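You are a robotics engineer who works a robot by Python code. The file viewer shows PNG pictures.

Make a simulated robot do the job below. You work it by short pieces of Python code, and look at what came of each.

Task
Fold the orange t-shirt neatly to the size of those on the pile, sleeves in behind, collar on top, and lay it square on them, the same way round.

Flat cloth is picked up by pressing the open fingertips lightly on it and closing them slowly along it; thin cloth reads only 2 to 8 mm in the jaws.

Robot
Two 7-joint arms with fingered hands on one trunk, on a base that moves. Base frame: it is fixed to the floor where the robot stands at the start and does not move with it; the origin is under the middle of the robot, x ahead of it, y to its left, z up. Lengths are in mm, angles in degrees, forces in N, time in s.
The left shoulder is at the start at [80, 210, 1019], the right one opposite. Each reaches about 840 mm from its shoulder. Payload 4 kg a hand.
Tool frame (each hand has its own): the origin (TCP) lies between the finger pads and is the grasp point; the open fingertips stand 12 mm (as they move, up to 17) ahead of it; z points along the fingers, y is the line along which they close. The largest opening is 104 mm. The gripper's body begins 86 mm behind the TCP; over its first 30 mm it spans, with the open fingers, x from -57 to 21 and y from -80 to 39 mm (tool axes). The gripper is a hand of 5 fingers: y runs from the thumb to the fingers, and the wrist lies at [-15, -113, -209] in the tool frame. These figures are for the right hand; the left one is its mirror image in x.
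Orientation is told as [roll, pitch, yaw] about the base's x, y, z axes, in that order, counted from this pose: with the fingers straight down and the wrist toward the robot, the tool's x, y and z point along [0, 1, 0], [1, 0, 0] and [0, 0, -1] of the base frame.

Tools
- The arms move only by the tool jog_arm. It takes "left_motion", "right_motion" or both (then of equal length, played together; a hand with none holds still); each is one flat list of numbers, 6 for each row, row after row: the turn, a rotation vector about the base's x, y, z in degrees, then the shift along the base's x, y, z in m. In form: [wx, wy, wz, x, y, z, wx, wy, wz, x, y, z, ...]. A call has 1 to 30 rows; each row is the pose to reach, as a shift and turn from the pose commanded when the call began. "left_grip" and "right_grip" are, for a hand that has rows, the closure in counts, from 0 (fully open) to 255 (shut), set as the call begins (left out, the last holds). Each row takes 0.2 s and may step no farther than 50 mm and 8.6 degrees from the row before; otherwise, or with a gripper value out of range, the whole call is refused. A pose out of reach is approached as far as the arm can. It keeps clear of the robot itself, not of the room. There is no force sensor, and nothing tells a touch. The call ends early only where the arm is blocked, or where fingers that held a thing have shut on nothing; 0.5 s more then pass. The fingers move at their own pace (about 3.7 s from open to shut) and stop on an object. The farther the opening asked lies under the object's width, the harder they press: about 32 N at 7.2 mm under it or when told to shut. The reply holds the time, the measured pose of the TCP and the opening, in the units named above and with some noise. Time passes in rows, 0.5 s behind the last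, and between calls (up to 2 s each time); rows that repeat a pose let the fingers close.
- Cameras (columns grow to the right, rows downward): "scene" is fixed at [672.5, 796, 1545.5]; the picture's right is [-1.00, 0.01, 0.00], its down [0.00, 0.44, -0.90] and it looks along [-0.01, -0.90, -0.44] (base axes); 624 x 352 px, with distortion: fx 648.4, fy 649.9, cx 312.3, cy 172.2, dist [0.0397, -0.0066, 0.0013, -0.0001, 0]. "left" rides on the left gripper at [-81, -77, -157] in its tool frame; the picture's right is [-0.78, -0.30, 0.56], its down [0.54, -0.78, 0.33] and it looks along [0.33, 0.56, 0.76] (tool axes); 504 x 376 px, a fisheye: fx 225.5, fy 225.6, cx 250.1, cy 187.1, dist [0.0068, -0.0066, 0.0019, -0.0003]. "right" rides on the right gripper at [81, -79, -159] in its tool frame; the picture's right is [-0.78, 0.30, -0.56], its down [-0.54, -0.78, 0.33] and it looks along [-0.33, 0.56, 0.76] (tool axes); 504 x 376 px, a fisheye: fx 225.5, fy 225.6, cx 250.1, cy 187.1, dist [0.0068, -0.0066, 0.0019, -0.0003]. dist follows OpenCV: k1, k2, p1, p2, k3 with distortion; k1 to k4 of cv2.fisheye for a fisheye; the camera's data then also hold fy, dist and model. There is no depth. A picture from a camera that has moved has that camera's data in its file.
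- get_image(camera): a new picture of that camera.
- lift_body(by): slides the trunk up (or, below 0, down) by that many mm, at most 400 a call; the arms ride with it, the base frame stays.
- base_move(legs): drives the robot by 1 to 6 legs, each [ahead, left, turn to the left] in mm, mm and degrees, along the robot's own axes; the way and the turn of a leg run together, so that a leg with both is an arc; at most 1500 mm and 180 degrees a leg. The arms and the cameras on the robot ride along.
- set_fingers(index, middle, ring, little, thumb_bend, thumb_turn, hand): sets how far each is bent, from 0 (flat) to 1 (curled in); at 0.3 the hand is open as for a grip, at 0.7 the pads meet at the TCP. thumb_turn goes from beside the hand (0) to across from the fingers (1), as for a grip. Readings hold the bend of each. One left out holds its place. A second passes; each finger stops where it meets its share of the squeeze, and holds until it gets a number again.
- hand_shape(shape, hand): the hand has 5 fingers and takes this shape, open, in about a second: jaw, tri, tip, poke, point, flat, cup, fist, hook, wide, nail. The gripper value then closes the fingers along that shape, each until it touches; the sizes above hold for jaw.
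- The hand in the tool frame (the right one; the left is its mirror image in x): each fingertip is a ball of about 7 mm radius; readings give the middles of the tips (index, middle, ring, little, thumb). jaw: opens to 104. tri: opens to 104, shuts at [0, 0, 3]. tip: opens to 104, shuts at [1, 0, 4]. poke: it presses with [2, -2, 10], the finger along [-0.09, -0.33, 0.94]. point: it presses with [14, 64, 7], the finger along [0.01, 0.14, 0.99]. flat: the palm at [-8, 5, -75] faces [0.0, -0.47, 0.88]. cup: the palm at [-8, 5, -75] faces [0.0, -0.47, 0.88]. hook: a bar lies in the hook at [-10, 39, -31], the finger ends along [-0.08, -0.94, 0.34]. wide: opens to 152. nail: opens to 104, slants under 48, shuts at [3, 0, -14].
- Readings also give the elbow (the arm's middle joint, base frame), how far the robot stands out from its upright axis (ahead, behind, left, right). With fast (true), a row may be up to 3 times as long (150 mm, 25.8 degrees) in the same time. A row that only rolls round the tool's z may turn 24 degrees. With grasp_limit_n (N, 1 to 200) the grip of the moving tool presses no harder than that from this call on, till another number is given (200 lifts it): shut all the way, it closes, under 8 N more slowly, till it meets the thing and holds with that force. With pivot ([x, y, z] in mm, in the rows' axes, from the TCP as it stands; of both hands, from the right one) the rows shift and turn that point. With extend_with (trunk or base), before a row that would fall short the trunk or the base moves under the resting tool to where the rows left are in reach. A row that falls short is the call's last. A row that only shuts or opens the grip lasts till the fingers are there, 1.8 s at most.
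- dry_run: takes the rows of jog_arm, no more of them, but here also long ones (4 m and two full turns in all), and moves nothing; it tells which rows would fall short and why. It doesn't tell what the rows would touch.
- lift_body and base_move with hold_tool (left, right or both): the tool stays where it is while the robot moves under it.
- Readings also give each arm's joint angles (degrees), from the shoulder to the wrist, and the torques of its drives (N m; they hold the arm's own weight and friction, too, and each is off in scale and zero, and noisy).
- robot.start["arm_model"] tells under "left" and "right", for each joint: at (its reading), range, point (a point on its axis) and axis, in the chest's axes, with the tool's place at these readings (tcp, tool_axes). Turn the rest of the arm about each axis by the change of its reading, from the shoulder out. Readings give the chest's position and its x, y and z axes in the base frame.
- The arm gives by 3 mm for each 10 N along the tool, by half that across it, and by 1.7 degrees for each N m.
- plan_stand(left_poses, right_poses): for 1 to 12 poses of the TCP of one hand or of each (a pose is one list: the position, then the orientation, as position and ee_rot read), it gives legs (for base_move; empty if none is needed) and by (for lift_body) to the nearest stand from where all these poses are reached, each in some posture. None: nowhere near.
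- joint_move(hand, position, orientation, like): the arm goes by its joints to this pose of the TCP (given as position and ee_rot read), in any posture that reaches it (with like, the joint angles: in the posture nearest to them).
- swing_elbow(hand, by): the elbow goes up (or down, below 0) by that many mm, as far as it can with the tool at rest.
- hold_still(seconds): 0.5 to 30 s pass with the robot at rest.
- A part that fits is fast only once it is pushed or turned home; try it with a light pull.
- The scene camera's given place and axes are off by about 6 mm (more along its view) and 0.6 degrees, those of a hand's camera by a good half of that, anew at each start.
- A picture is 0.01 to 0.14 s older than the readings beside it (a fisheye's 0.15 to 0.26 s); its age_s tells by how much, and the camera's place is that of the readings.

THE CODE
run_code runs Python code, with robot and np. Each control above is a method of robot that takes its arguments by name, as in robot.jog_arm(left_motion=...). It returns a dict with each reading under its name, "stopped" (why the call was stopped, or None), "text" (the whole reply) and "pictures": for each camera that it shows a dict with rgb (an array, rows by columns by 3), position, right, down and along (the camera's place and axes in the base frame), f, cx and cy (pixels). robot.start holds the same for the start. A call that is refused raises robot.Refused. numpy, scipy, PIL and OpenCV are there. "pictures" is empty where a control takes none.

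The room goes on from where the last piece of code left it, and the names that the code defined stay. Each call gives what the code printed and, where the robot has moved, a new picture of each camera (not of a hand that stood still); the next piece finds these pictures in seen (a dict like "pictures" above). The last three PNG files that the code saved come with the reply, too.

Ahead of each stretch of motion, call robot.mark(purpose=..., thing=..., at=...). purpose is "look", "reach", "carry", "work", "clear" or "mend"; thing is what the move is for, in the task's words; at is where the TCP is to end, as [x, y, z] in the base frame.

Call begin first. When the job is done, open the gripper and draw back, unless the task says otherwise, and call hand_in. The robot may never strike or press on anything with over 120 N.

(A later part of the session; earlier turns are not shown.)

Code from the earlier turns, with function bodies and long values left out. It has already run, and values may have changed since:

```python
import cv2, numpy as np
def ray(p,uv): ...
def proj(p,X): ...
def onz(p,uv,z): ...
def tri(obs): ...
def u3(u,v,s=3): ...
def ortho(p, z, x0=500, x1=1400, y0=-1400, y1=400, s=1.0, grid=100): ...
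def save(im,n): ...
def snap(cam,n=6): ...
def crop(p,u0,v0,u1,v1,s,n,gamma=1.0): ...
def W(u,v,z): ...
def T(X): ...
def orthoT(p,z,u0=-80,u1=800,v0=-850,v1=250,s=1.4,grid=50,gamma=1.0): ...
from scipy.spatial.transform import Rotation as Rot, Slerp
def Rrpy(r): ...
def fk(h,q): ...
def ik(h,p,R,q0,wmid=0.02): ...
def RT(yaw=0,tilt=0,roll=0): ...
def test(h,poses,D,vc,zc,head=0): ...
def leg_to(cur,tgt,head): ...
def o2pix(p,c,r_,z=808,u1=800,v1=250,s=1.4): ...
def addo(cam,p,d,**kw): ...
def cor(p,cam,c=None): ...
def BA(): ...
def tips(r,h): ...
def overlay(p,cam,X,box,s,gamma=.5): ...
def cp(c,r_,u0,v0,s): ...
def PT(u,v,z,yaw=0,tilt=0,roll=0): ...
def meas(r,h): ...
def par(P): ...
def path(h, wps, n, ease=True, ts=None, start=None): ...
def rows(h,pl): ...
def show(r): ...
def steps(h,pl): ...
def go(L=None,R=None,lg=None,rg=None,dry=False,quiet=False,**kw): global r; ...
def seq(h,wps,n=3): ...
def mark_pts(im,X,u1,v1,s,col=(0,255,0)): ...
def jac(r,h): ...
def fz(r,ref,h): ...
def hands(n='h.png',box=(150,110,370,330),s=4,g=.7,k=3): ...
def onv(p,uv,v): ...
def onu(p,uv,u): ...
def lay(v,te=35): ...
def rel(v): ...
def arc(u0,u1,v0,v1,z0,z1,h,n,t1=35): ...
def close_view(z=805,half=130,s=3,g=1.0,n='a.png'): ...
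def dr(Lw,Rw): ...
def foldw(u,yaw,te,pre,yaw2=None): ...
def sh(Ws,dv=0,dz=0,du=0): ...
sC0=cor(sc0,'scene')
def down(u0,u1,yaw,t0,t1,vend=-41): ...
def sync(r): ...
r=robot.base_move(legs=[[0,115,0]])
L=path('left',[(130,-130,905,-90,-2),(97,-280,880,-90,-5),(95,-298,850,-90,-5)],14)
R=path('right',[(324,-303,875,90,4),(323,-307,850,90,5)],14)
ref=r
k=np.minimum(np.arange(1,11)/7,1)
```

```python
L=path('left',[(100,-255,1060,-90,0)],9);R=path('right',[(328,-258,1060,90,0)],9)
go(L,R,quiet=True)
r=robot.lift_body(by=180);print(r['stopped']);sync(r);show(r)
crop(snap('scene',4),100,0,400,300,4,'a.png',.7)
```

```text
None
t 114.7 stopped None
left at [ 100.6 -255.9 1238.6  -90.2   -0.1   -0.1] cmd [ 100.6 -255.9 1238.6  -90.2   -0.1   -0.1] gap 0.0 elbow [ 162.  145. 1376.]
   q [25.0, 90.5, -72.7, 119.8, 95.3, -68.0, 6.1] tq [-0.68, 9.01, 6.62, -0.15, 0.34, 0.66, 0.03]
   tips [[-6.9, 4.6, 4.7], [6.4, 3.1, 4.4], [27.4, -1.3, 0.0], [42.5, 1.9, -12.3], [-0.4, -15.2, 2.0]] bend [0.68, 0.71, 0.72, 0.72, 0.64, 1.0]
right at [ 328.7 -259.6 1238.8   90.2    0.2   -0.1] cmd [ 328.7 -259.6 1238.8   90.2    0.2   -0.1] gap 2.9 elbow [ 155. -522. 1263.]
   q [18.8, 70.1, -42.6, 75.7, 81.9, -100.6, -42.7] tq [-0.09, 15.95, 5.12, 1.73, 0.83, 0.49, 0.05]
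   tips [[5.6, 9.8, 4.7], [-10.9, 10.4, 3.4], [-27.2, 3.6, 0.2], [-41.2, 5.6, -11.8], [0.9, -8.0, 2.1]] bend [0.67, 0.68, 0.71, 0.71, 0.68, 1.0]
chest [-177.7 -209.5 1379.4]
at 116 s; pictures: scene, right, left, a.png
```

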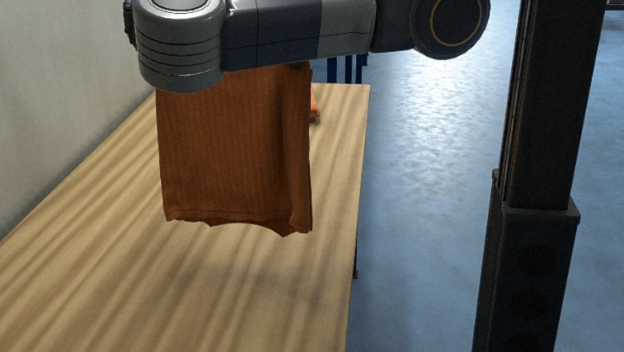

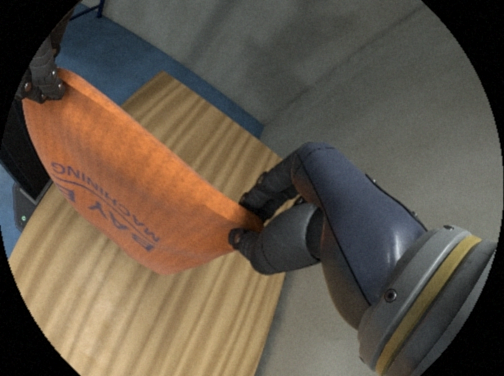

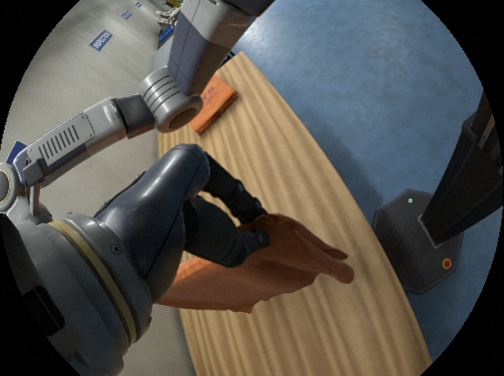

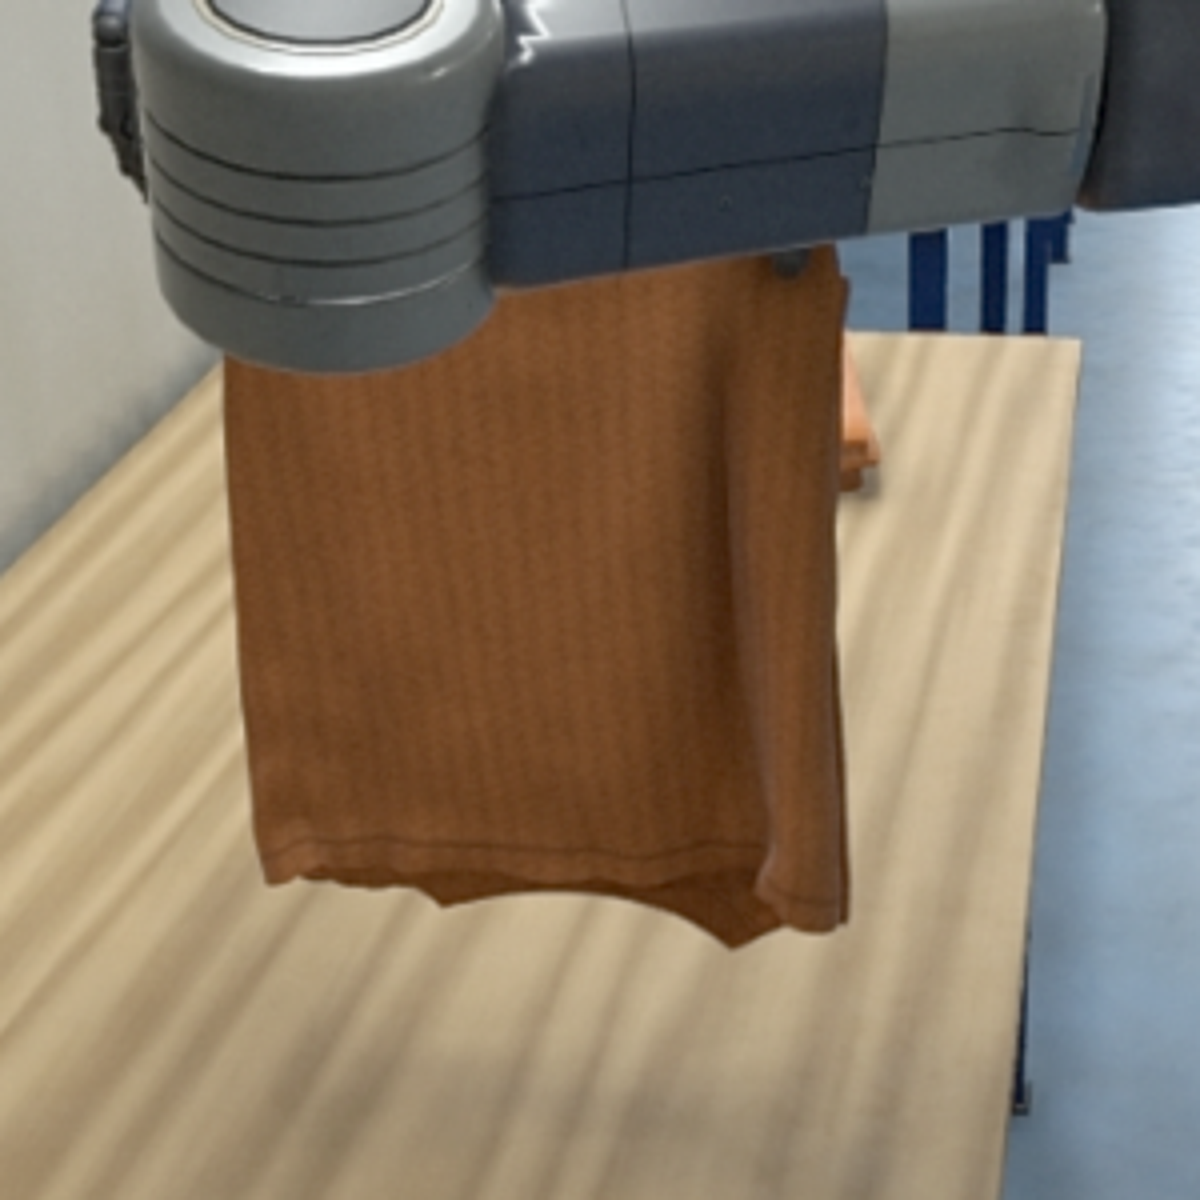

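```python
s_=cor(snap('scene',4),'scene')
for nm,q in [('far corner',(268,882)),('far tip',(442,907)),('near tip',(734,948)),('near corner',(848,922)),('hem mid',(570,872))]: print(nm,onv(s_,cp(*q,100,0,4),-257))
l_=snap('left',6);r_=snap('right',6)
crop(l_,140,170,380,340,6,'a.png',.6);crop(r_,10,50,290,300,5,'b.png',.8)
```

```text
far corner [[ 360.7 -257.   913.3]]
far tip [[ 275.8 -257.   904.6]]
near tip [[ 134.4 -257.   890.8]]
near corner [[  79.6 -257.   908.8]]
hem mid [[ 212.2 -257.   927.8]]
at 116 s; pictures: a.png, b.png
```

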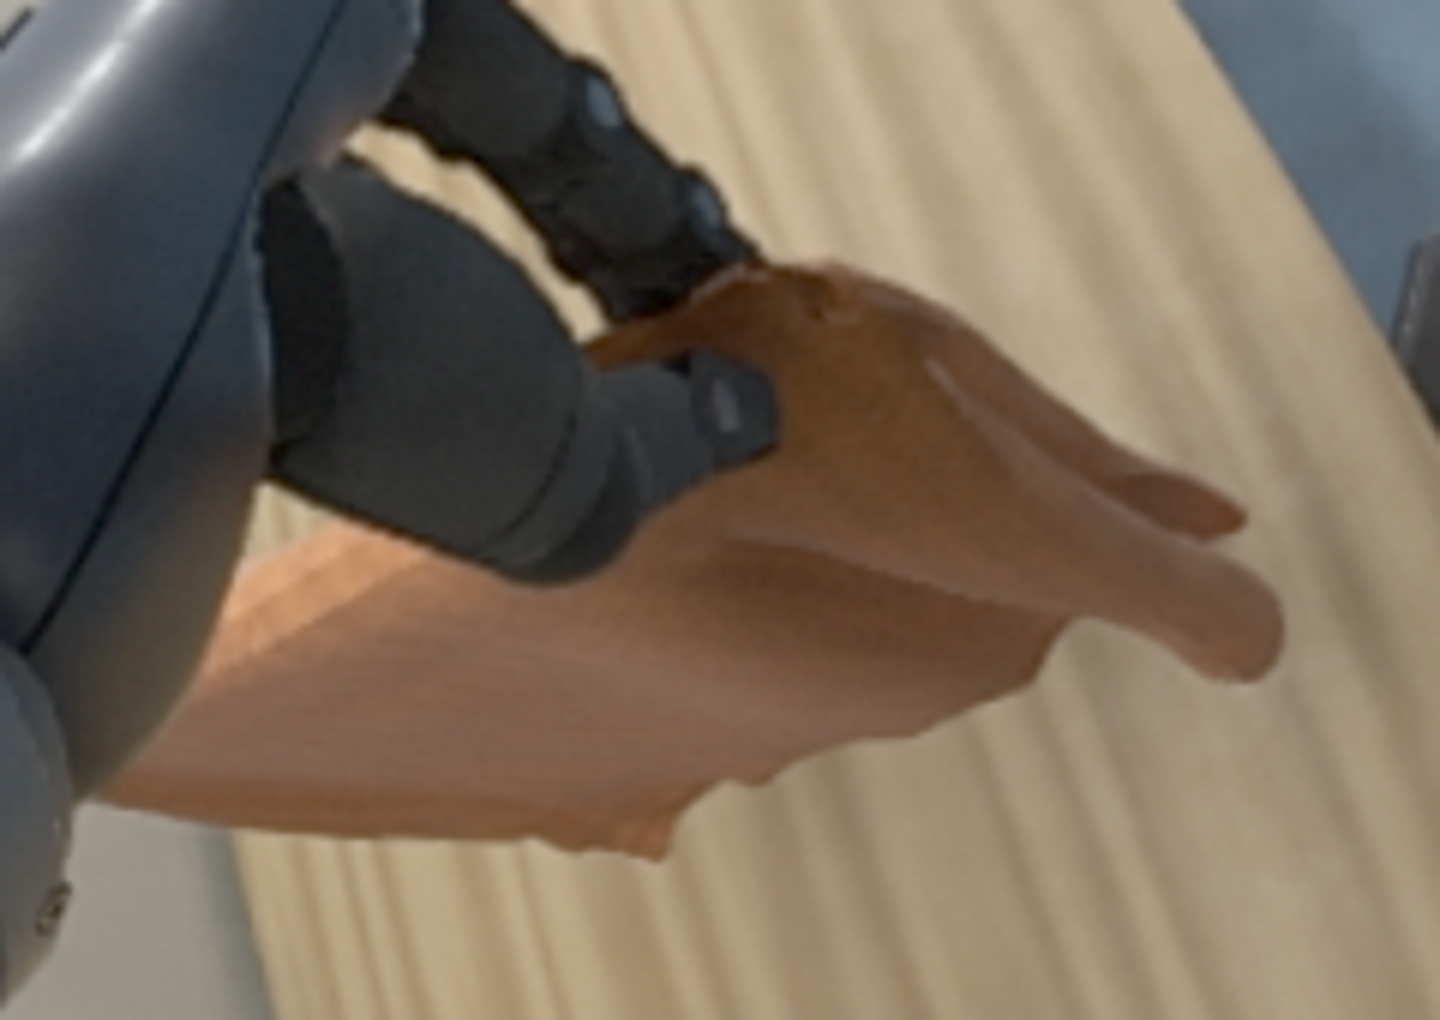

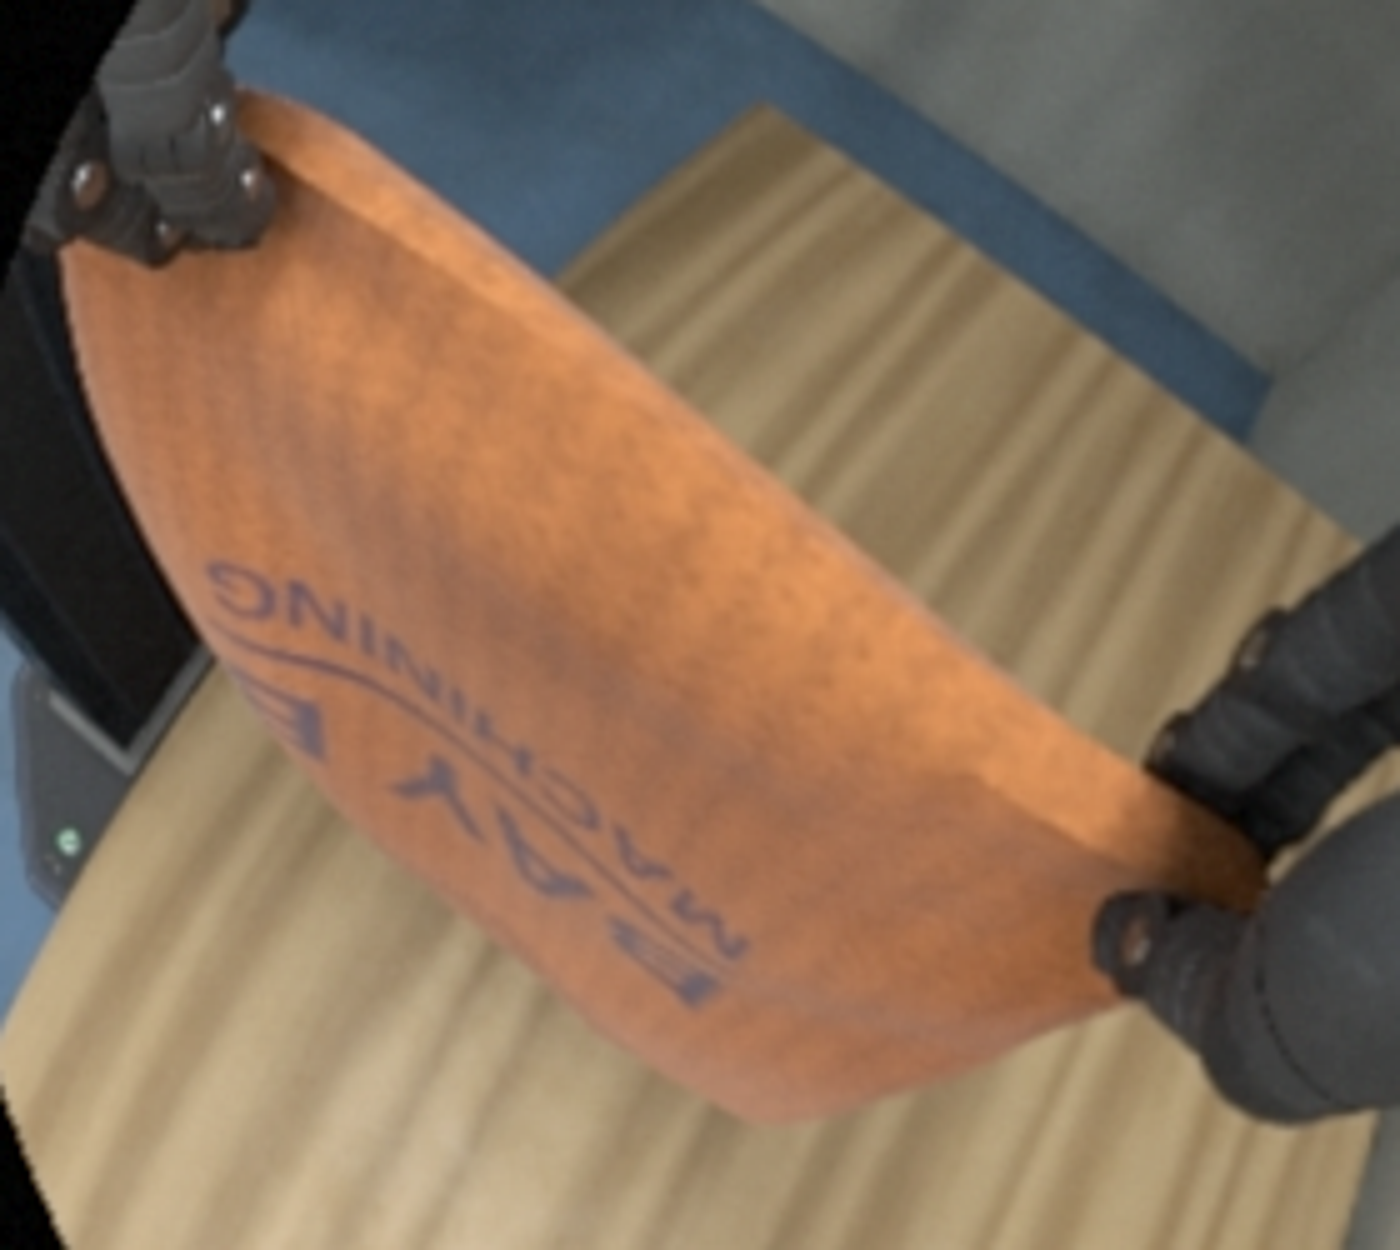

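```python
def layp(u,yaw,te): return [(u,-430,1238,yaw,0),(u,-610,1225,yaw,0),(u,-585,1190,yaw,0),(u,-520,1135,yaw,te*.2),(u,-400,1015,yaw,te*.6),(u,-290,905,yaw,te*.9),(u,-257,874,yaw,te),(u,-215,885,yaw,te*.8),(u,-200,950,yaw,te*.3)]
for tl,tr in [(35,-25),(40,-35)]: dr(layp(100,-90,tl),layp(330,90,tr))
print(r['robot x, y, heading'],r['chest position'],np.degrees(np.arctan2(r['chest axes'][1][0],r['chest axes'][0][0])))
```

```text
left hand would fall short: row 2 (row 2: the arm would meet the other arm; short by 35.0 mm and 0.0 degrees; another posture of the arm reaches the last pose; with extend_with the robot looks for a place from which the rows are in reach)
left hand would fall short: row 2 (row 2: the arm would meet the other arm; short by 35.0 mm and 0.0 degrees; another posture of the arm reaches the last pose; with extend_with the robot looks for a place from which the rows are in reach)
[420.4, -184.9, -6.8] [422.4, -187.7, 1379.4] 6.661633971276472
at 116 s; pictures: scene
```

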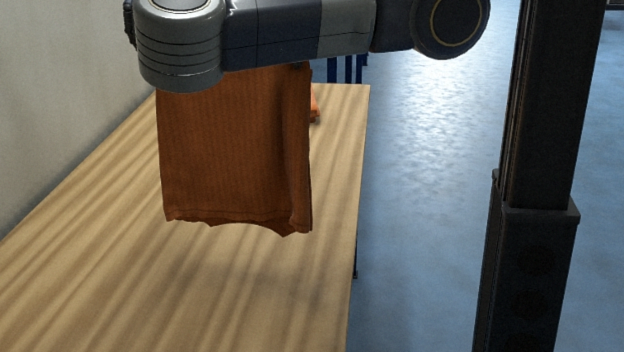

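```python
def layq(u,yaw,t0,te): return [(u,-430,1238,yaw,t0*.5),(u,-610,1225,yaw,t0),(u,-585,1190,yaw,t0),(u,-520,1135,yaw,t0+(te-t0)*.2),(u,-400,1015,yaw,t0+(te-t0)*.6),(u,-257,874,yaw,te),(u,-200,890,yaw,te*.8)]
def seq2(h,wps,ns):
    out=[];st=None
    for w,n in zip(wps,ns):
        out+=path(h,[w],n,False,start=st);st=out[-1]
    return out
ns=[5,9,2,3,4,5,2]
for t0 in (0,12,20):
    print(t0);dr(seq2('left',layq(100,-90,t0,40),ns),seq2('right',layq(330,90,0,-35),ns))
```

```text
0
left hand would fall short: row 13, 14 (row 13: the arm would meet the other arm; short by 14.0 mm and 0.0 degrees; another posture of the arm reaches the last pose; with extend_with the robot looks for a place from which the rows are in reach)
12
left hand would fall short: row 14 (row 14: the arm would meet the other arm; short by 14.0 mm and 0.0 degrees; another posture of the arm reaches the last pose; with extend_with the robot looks for a place from which the rows are in reach)
20
every row is in reach
at 116 s; pictures: scene
```

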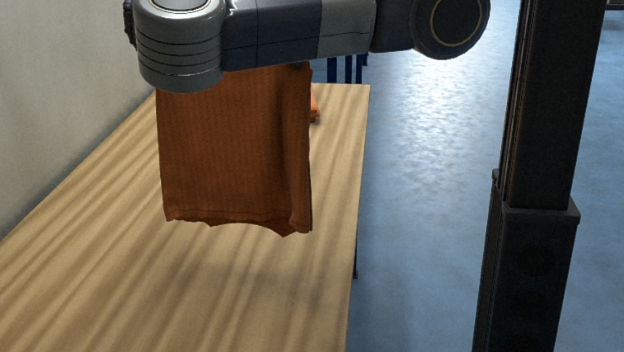

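```python
tgt=W(-103,-1098,0)
leg=leg_to([421.5,-186.5,-6.7],tgt,5.2);print(leg,tgt)
r=robot.base_move(legs=[leg]);print(r['stopped'],r['robot x, y, heading']);sync(r);show(r)
```

```text
[-15.362713222456597, -894.2684416406665, 11.9] [  394.5 -1078.9     0. ]
None [400.5, -1081.0, 6.4]
t 120.8 stopped None
left at [  188.5 -1078.4  1239.4   -77.1    -0.1    -0.1] cmd [  188.5 -1078.4  1239.4   -77.1    -0.1    -0.1] gap 0.0 elbow [ 160. -676. 1377.]
   q [24.9, 90.6, -72.6, 119.8, 95.4, -68.1, 6.3] tq [-0.61, 9.13, 6.2, -0.22, 0.09, 0.76, -0.05]
   tips [[-6.5, 4.5, 4.5], [6.4, 3.1, 4.4], [26.6, -0.3, 0.5], [42.5, 1.9, -12.3], [-0.3, -14.8, 3.5]] bend [0.68, 0.71, 0.72, 0.72, 0.64, 1.0]
right at [  411.5 -1029.6  1239.7   103.2     0.1    -0.1] cmd [  411.5 -1029.6  1239.7   103.2     0.1    -0.1] gap 2.6 elbow [  303. -1326.  1264.]
   q [18.8, 70.1, -42.5, 75.8, 81.9, -100.7, -42.6] tq [0.3, 15.08, 4.87, 1.94, 0.81, 0.52, -0.09]
   tips [[7.2, 10.1, 4.7], [-10.9, 10.4, 3.4], [-27.2, 3.6, 0.2], [-41.2, 5.6, -11.8], [2.5, -7.9, 2.4]] bend [0.67, 0.68, 0.71, 0.71, 0.68, 1.0]
chest [  -92.7 -1095.4  1379.5]
at 121 s; pictures: scene, right, left
```

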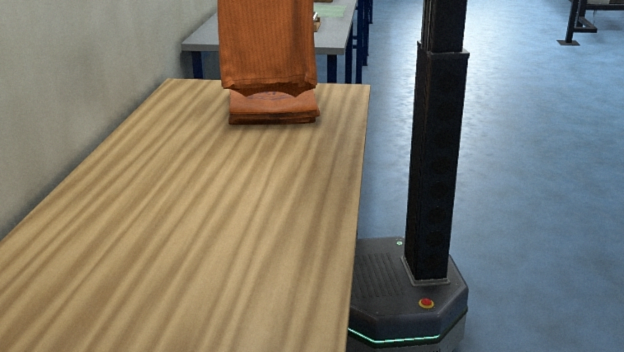

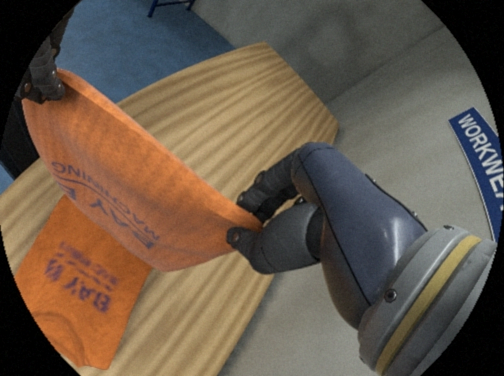

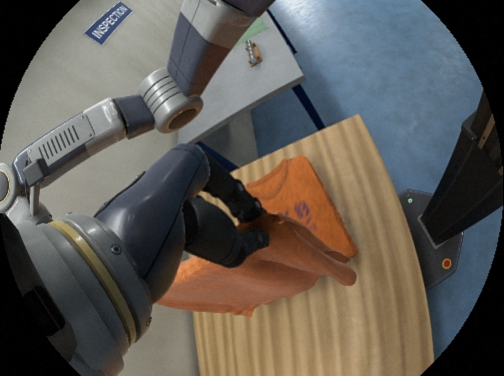

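```python
Cw=W(318.5,-1202,0)
TH=np.radians(5.2);U=np.array([np.cos(TH),np.sin(TH),0]);V=np.array([-np.sin(TH),np.cos(TH),0]);O=Cw.copy();RZ=Rot.from_euler('z',TH).as_matrix()
show(r)
le9=cor(snap('left',6),'left');ri9=cor(snap('right',6),'right');print(T(le9['position']),T(ri9['position']))
kw=dict(u0=-200,u1=200,v0=-240,v1=220,s=1.9)
a=[orthoT(p,850,**kw) for p in (le9,ri9,sC0)]
save(np.vstack([np.hstack(a[:2]),np.hstack([a[2],a[2]*0])]),'a.png')
```

```text
t 120.8 stopped None
left at [-102.   147.6 1239.4  -88.9   -0.1   -0.1] cmd [-102.   147.6 1239.4  -88.9   -0.1   -0.1] gap 0.0 elbow [ -48.  547. 1377.]
   q [24.9, 90.6, -72.6, 119.8, 95.4, -68.1, 6.3] tq [-0.61, 9.13, 6.2, -0.22, 0.09, 0.76, -0.05]
   tips [[-6.5, 4.5, 4.5], [6.4, 3.1, 4.4], [26.6, -0.3, 0.5], [42.5, 1.9, -12.3], [-0.3, -14.8, 3.5]] bend [0.68, 0.71, 0.72, 0.72, 0.64, 1.0]
right at [ 126.3  149.7 1239.7   91.4    0.1   -0.1] cmd [ 126.3  149.7 1239.7   91.4    0.1   -0.1] gap 2.6 elbow [ -40. -118. 1264.]
   q [18.8, 70.1, -42.5, 75.8, 81.9, -100.7, -42.6] tq [0.3, 15.08, 4.87, 1.94, 0.81, 0.52, -0.09]
   tips [[7.2, 10.1, 4.7], [-10.9, 10.4, 3.4], [-27.2, 3.6, 0.2], [-41.2, 5.6, -11.8], [2.5, -7.9, 2.4]] bend [0.67, 0.68, 0.71, 0.71, 0.68, 1.0]
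chest [-380.7  188.4 1379.5]
[-181.6  227.6 1401.5] [  54.4   72.2 1392.8]
at 122 s; pictures: a.png
```

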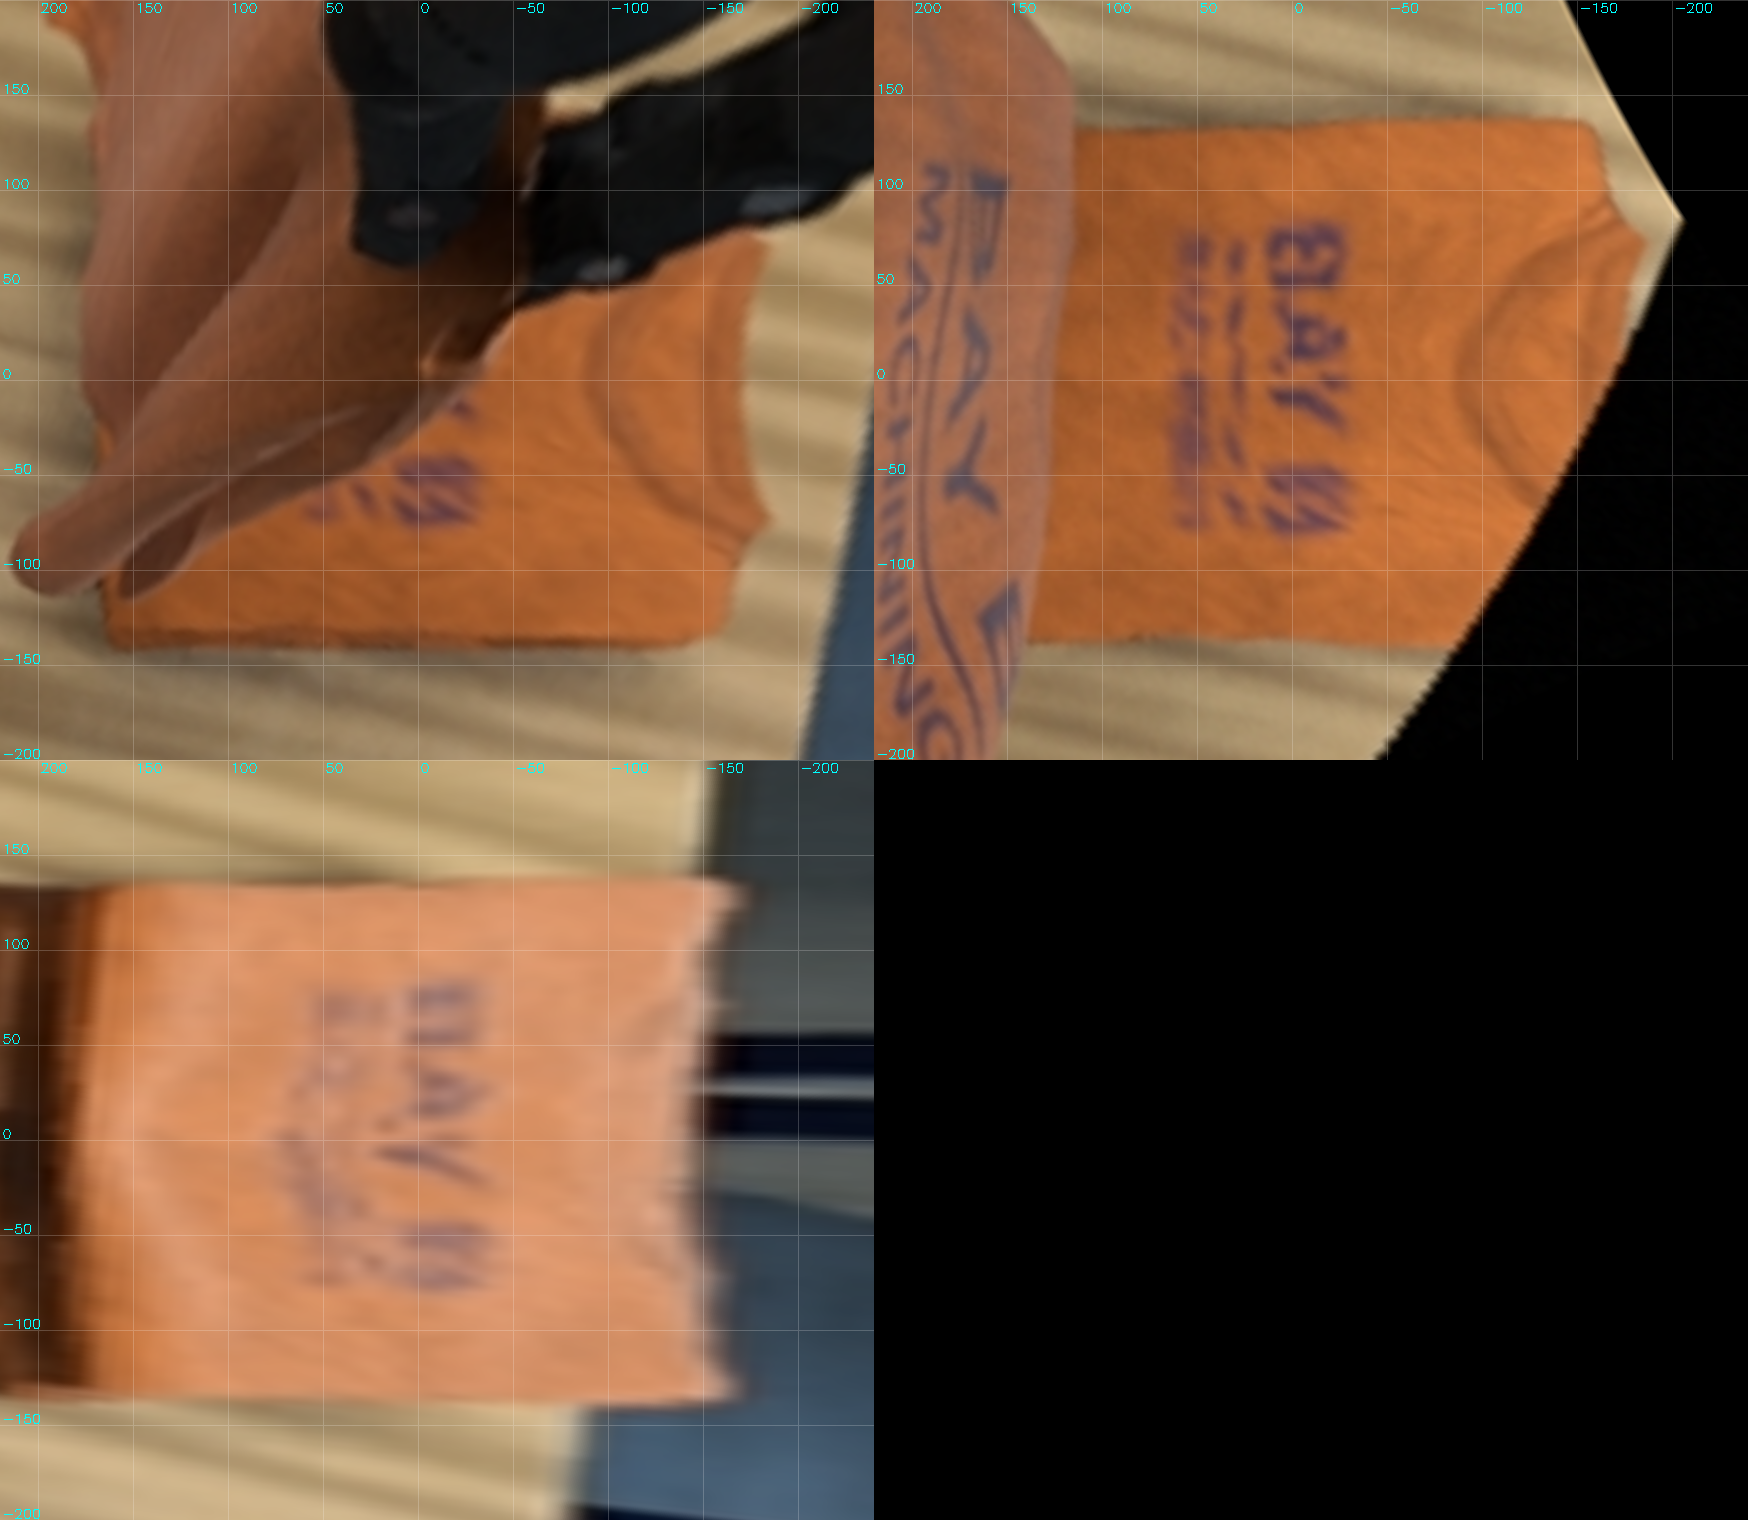

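```python
L=path('left',[(-112,-20,1240,-90,11),(-116,-197,1225,-90,21)],16);R=path('right',[(118,-20,1240,90,0),(115,-197,1225,90,0)],16)
def layr(u,yaw,t0,te): return [(u,-190,1190,yaw,t0),(u,-125,1145,yaw,t0+(te-t0)*.15),(u,-15,1045,yaw,t0+(te-t0)*.45),(u,100,925,yaw,t0+(te-t0)*.85),(u,148,877,yaw,te),(u,200,890,yaw,te)]
dr(L+layr(-116,-90,21,40),R+layr(115,90,0,-35))
```

```text
every row is in reach
at 122 s; pictures: scene
```

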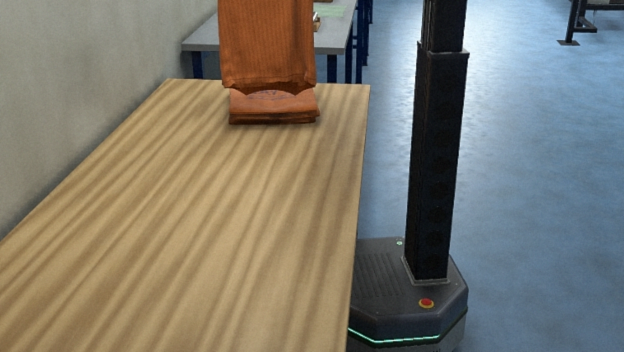

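```python
robot.mark(purpose='carry',thing='folded orange t-shirt',at=W(-116,148,877).tolist())
go(L,R)
s_=snap('scene',8);crop(s_,200,0,345,135,9,'a.png',.6)
```

```text
t 126.9 stopped None
left at [-116.3 -198.5 1225.6  -89.9   20.8    0.3] cmd [-116. -197. 1225.  -90.   21.    0.] gap 0.0 elbow [ -37.  275. 1346.]
   q [-29.4, 84.2, -81.4, 72.4, 68.4, -39.6, 15.3] tq [-0.47, 14.94, 8.42, 2.46, 0.1, 0.94, 0.0]
   tips [[-6.2, 5.1, 5.4], [11.8, 2.7, 5.1], [27.3, -1.1, 0.2], [42.5, 1.9, -12.3], [0.6, -14.6, 2.9]] bend [0.67, 0.71, 0.72, 0.72, 0.65, 1.0]
right at [ 114.9 -199.4 1224.5   89.9    0.1   -0.1] cmd [ 115. -197. 1225.   90.   -0.    0.] gap 2.6 elbow [-161. -285. 1346.]
   q [59.8, 85.2, -65.8, 53.6, 109.9, -107.8, -86.9] tq [-0.16, 16.58, 5.4, 0.91, 1.29, 0.16, -0.01]
   tips [[7.2, 10.1, 4.7], [-10.9, 10.4, 3.4], [-27.2, 3.6, 0.2], [-41.2, 5.6, -11.8], [2.5, -7.7, 2.2]] bend [0.67, 0.68, 0.71, 0.71, 0.68, 1.0]
chest [-381.1  183.8 1379.1]
at 128 s; pictures: scene, right, left, a.png
```

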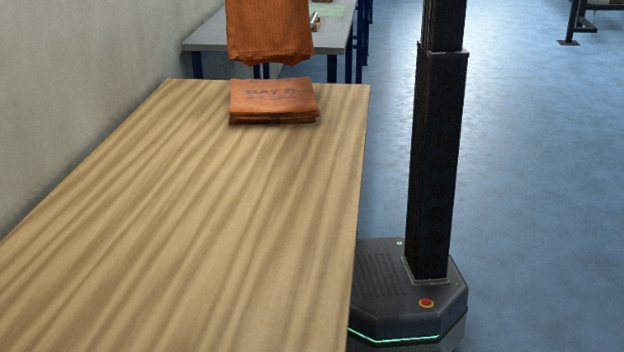

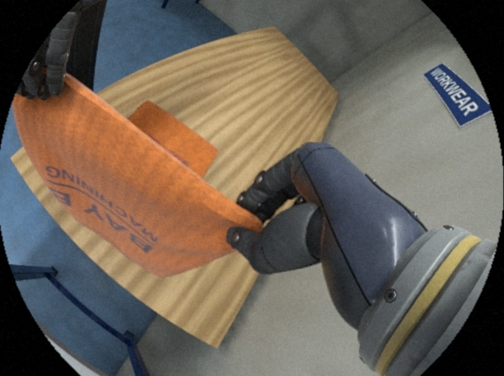

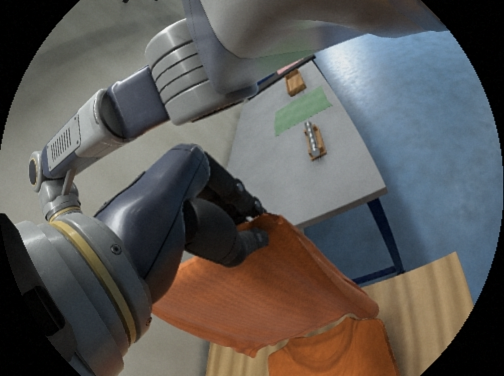

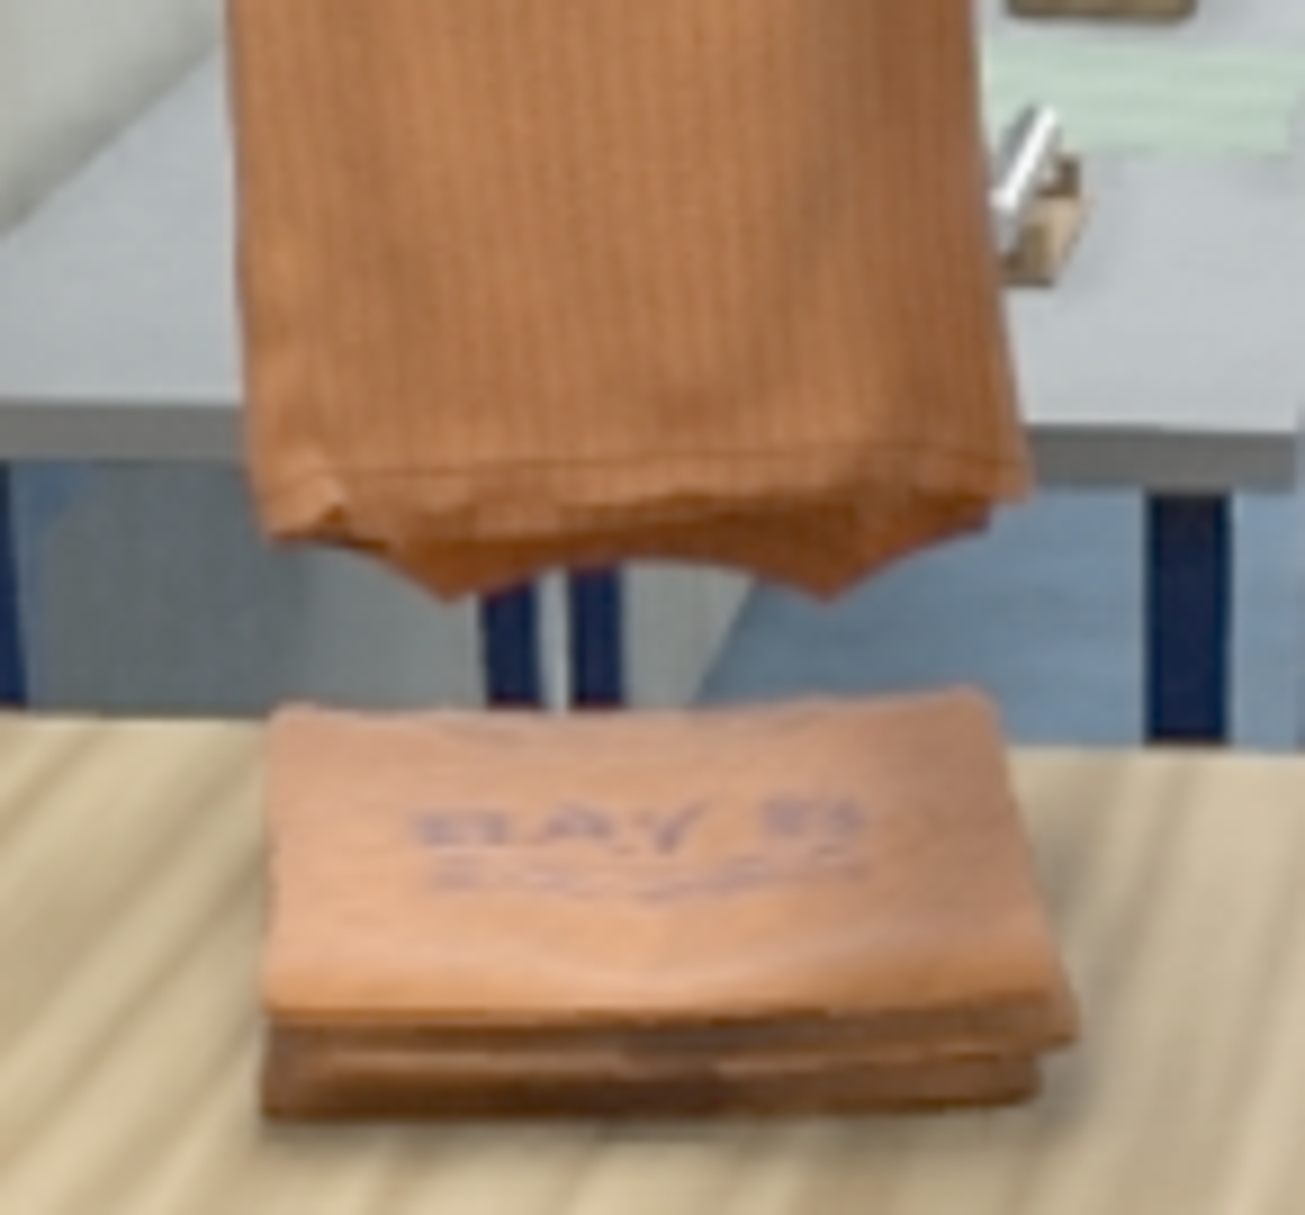

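```python
sC=cor(s_,'scene')
for nm,q in [('far corner',(268,540)),('far tip',(450,603)),('near tip',(828,603)),('near shoulder',(990,525)),('hem near',(1030,497)),('hem mid',(640,505)),('top far',(228,5)),('top near',(980,5))]: print(nm,onv(sC,cp(*q,200,0,9),-198))
l_=cor(snap('left',6),'left');crop(l_,140,190,420,376,6,'b.png',.7)
```

```text
far corner [[ 136.5 -198.   906.1]]
far tip [[  67.6 -198.   879. ]]
near tip [[ -80.  -198.   874.6]]
near shoulder [[-144. -198.  904.]]
hem near [[-159.8 -198.   914.7]]
hem mid [[  -7.6 -198.   915.9]]
top far [[ 139.2 -198.  1109. ]]
top near [[-141.1 -198.  1103.5]]
at 128 s; pictures: b.png
```

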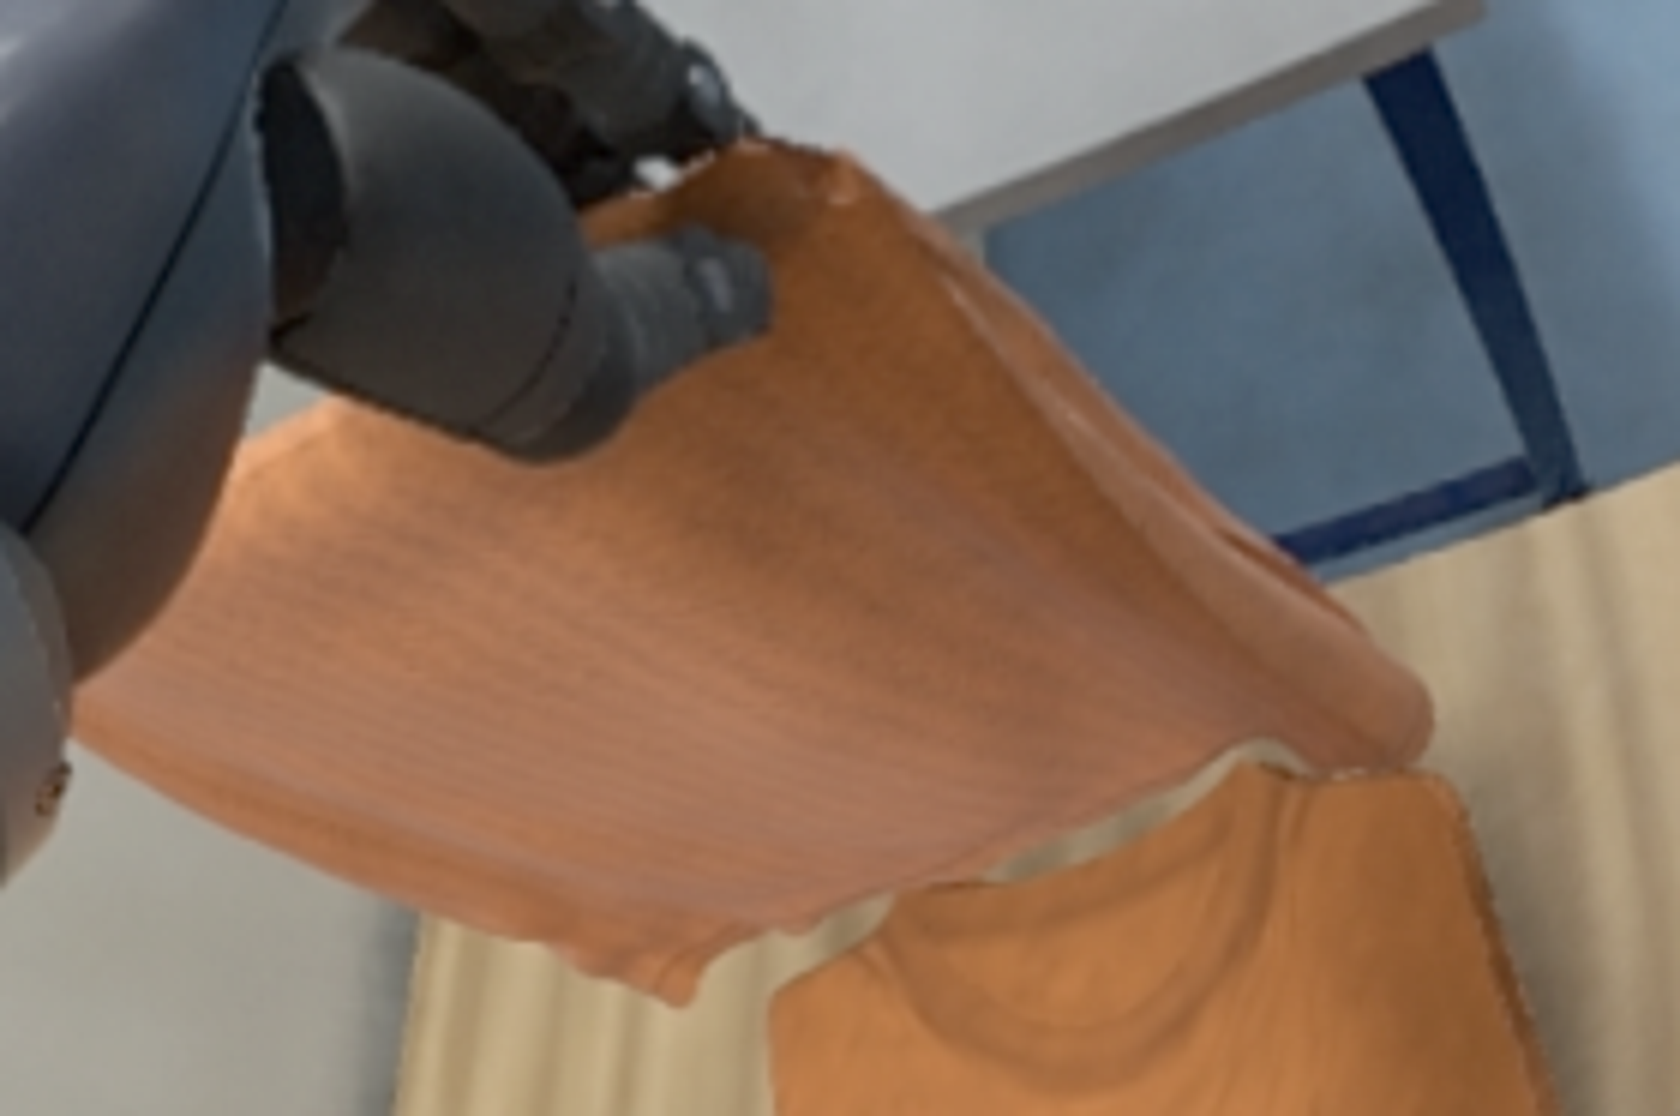

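```python
def lay1(u,yaw,t0,t1): return [(u,-188,1192,yaw,t0),(u,-122,1143,yaw,t0+(t1-t0)*.35),(u,-10,1040,yaw,t1)]
go(path('left',lay1(-111,-90,21,28),14),path('right',lay1(119,90,0,-16),14))
s_=snap('scene',8);crop(s_,200,0,345,135,9,'a.png',.6)
hands(box=(100,60,504,376),s=2,g=.7)
```

```text
t 131.3 stopped None
left at [-111.2  -10.8 1040.6  -90.    27.9   -0.2] cmd [-111.  -10. 1040.  -90.   28.    0.] gap 0.0 elbow [ -68.  484. 1221.]
   q [14.0, 57.0, -109.6, 98.3, 43.8, -13.7, 10.8] tq [-0.97, 8.08, 6.32, 5.49, 0.18, 0.99, 0.03]
   tips [[-6.2, 5.1, 5.4], [11.8, 2.7, 5.1], [27.3, -1.1, 0.2], [42.5, 1.9, -12.3], [0.6, -14.6, 2.9]] bend [0.67, 0.7, 0.72, 0.72, 0.65, 1.0]
right at [ 118.7  -11.2 1040.3   89.9  -15.9   -0.2] cmd [ 119.  -10. 1040.   90.  -16.    0.] gap 2.3 elbow [-118. -233. 1267.]
   q [46.3, 68.4, -84.9, 77.0, 86.0, -78.9, -60.8] tq [0.03, 13.14, 6.09, 1.76, 0.54, 0.3, -0.08]
   tips [[7.2, 10.1, 4.7], [-10.8, 9.0, 2.6], [-28.4, 3.1, -0.6], [-41.2, 5.6, -11.8], [3.1, -7.6, 2.1]] bend [0.67, 0.69, 0.71, 0.71, 0.68, 1.0]
chest [-381.2  185.9 1379.2]
at 131 s; pictures: scene, right, left, a.png, h.png
```

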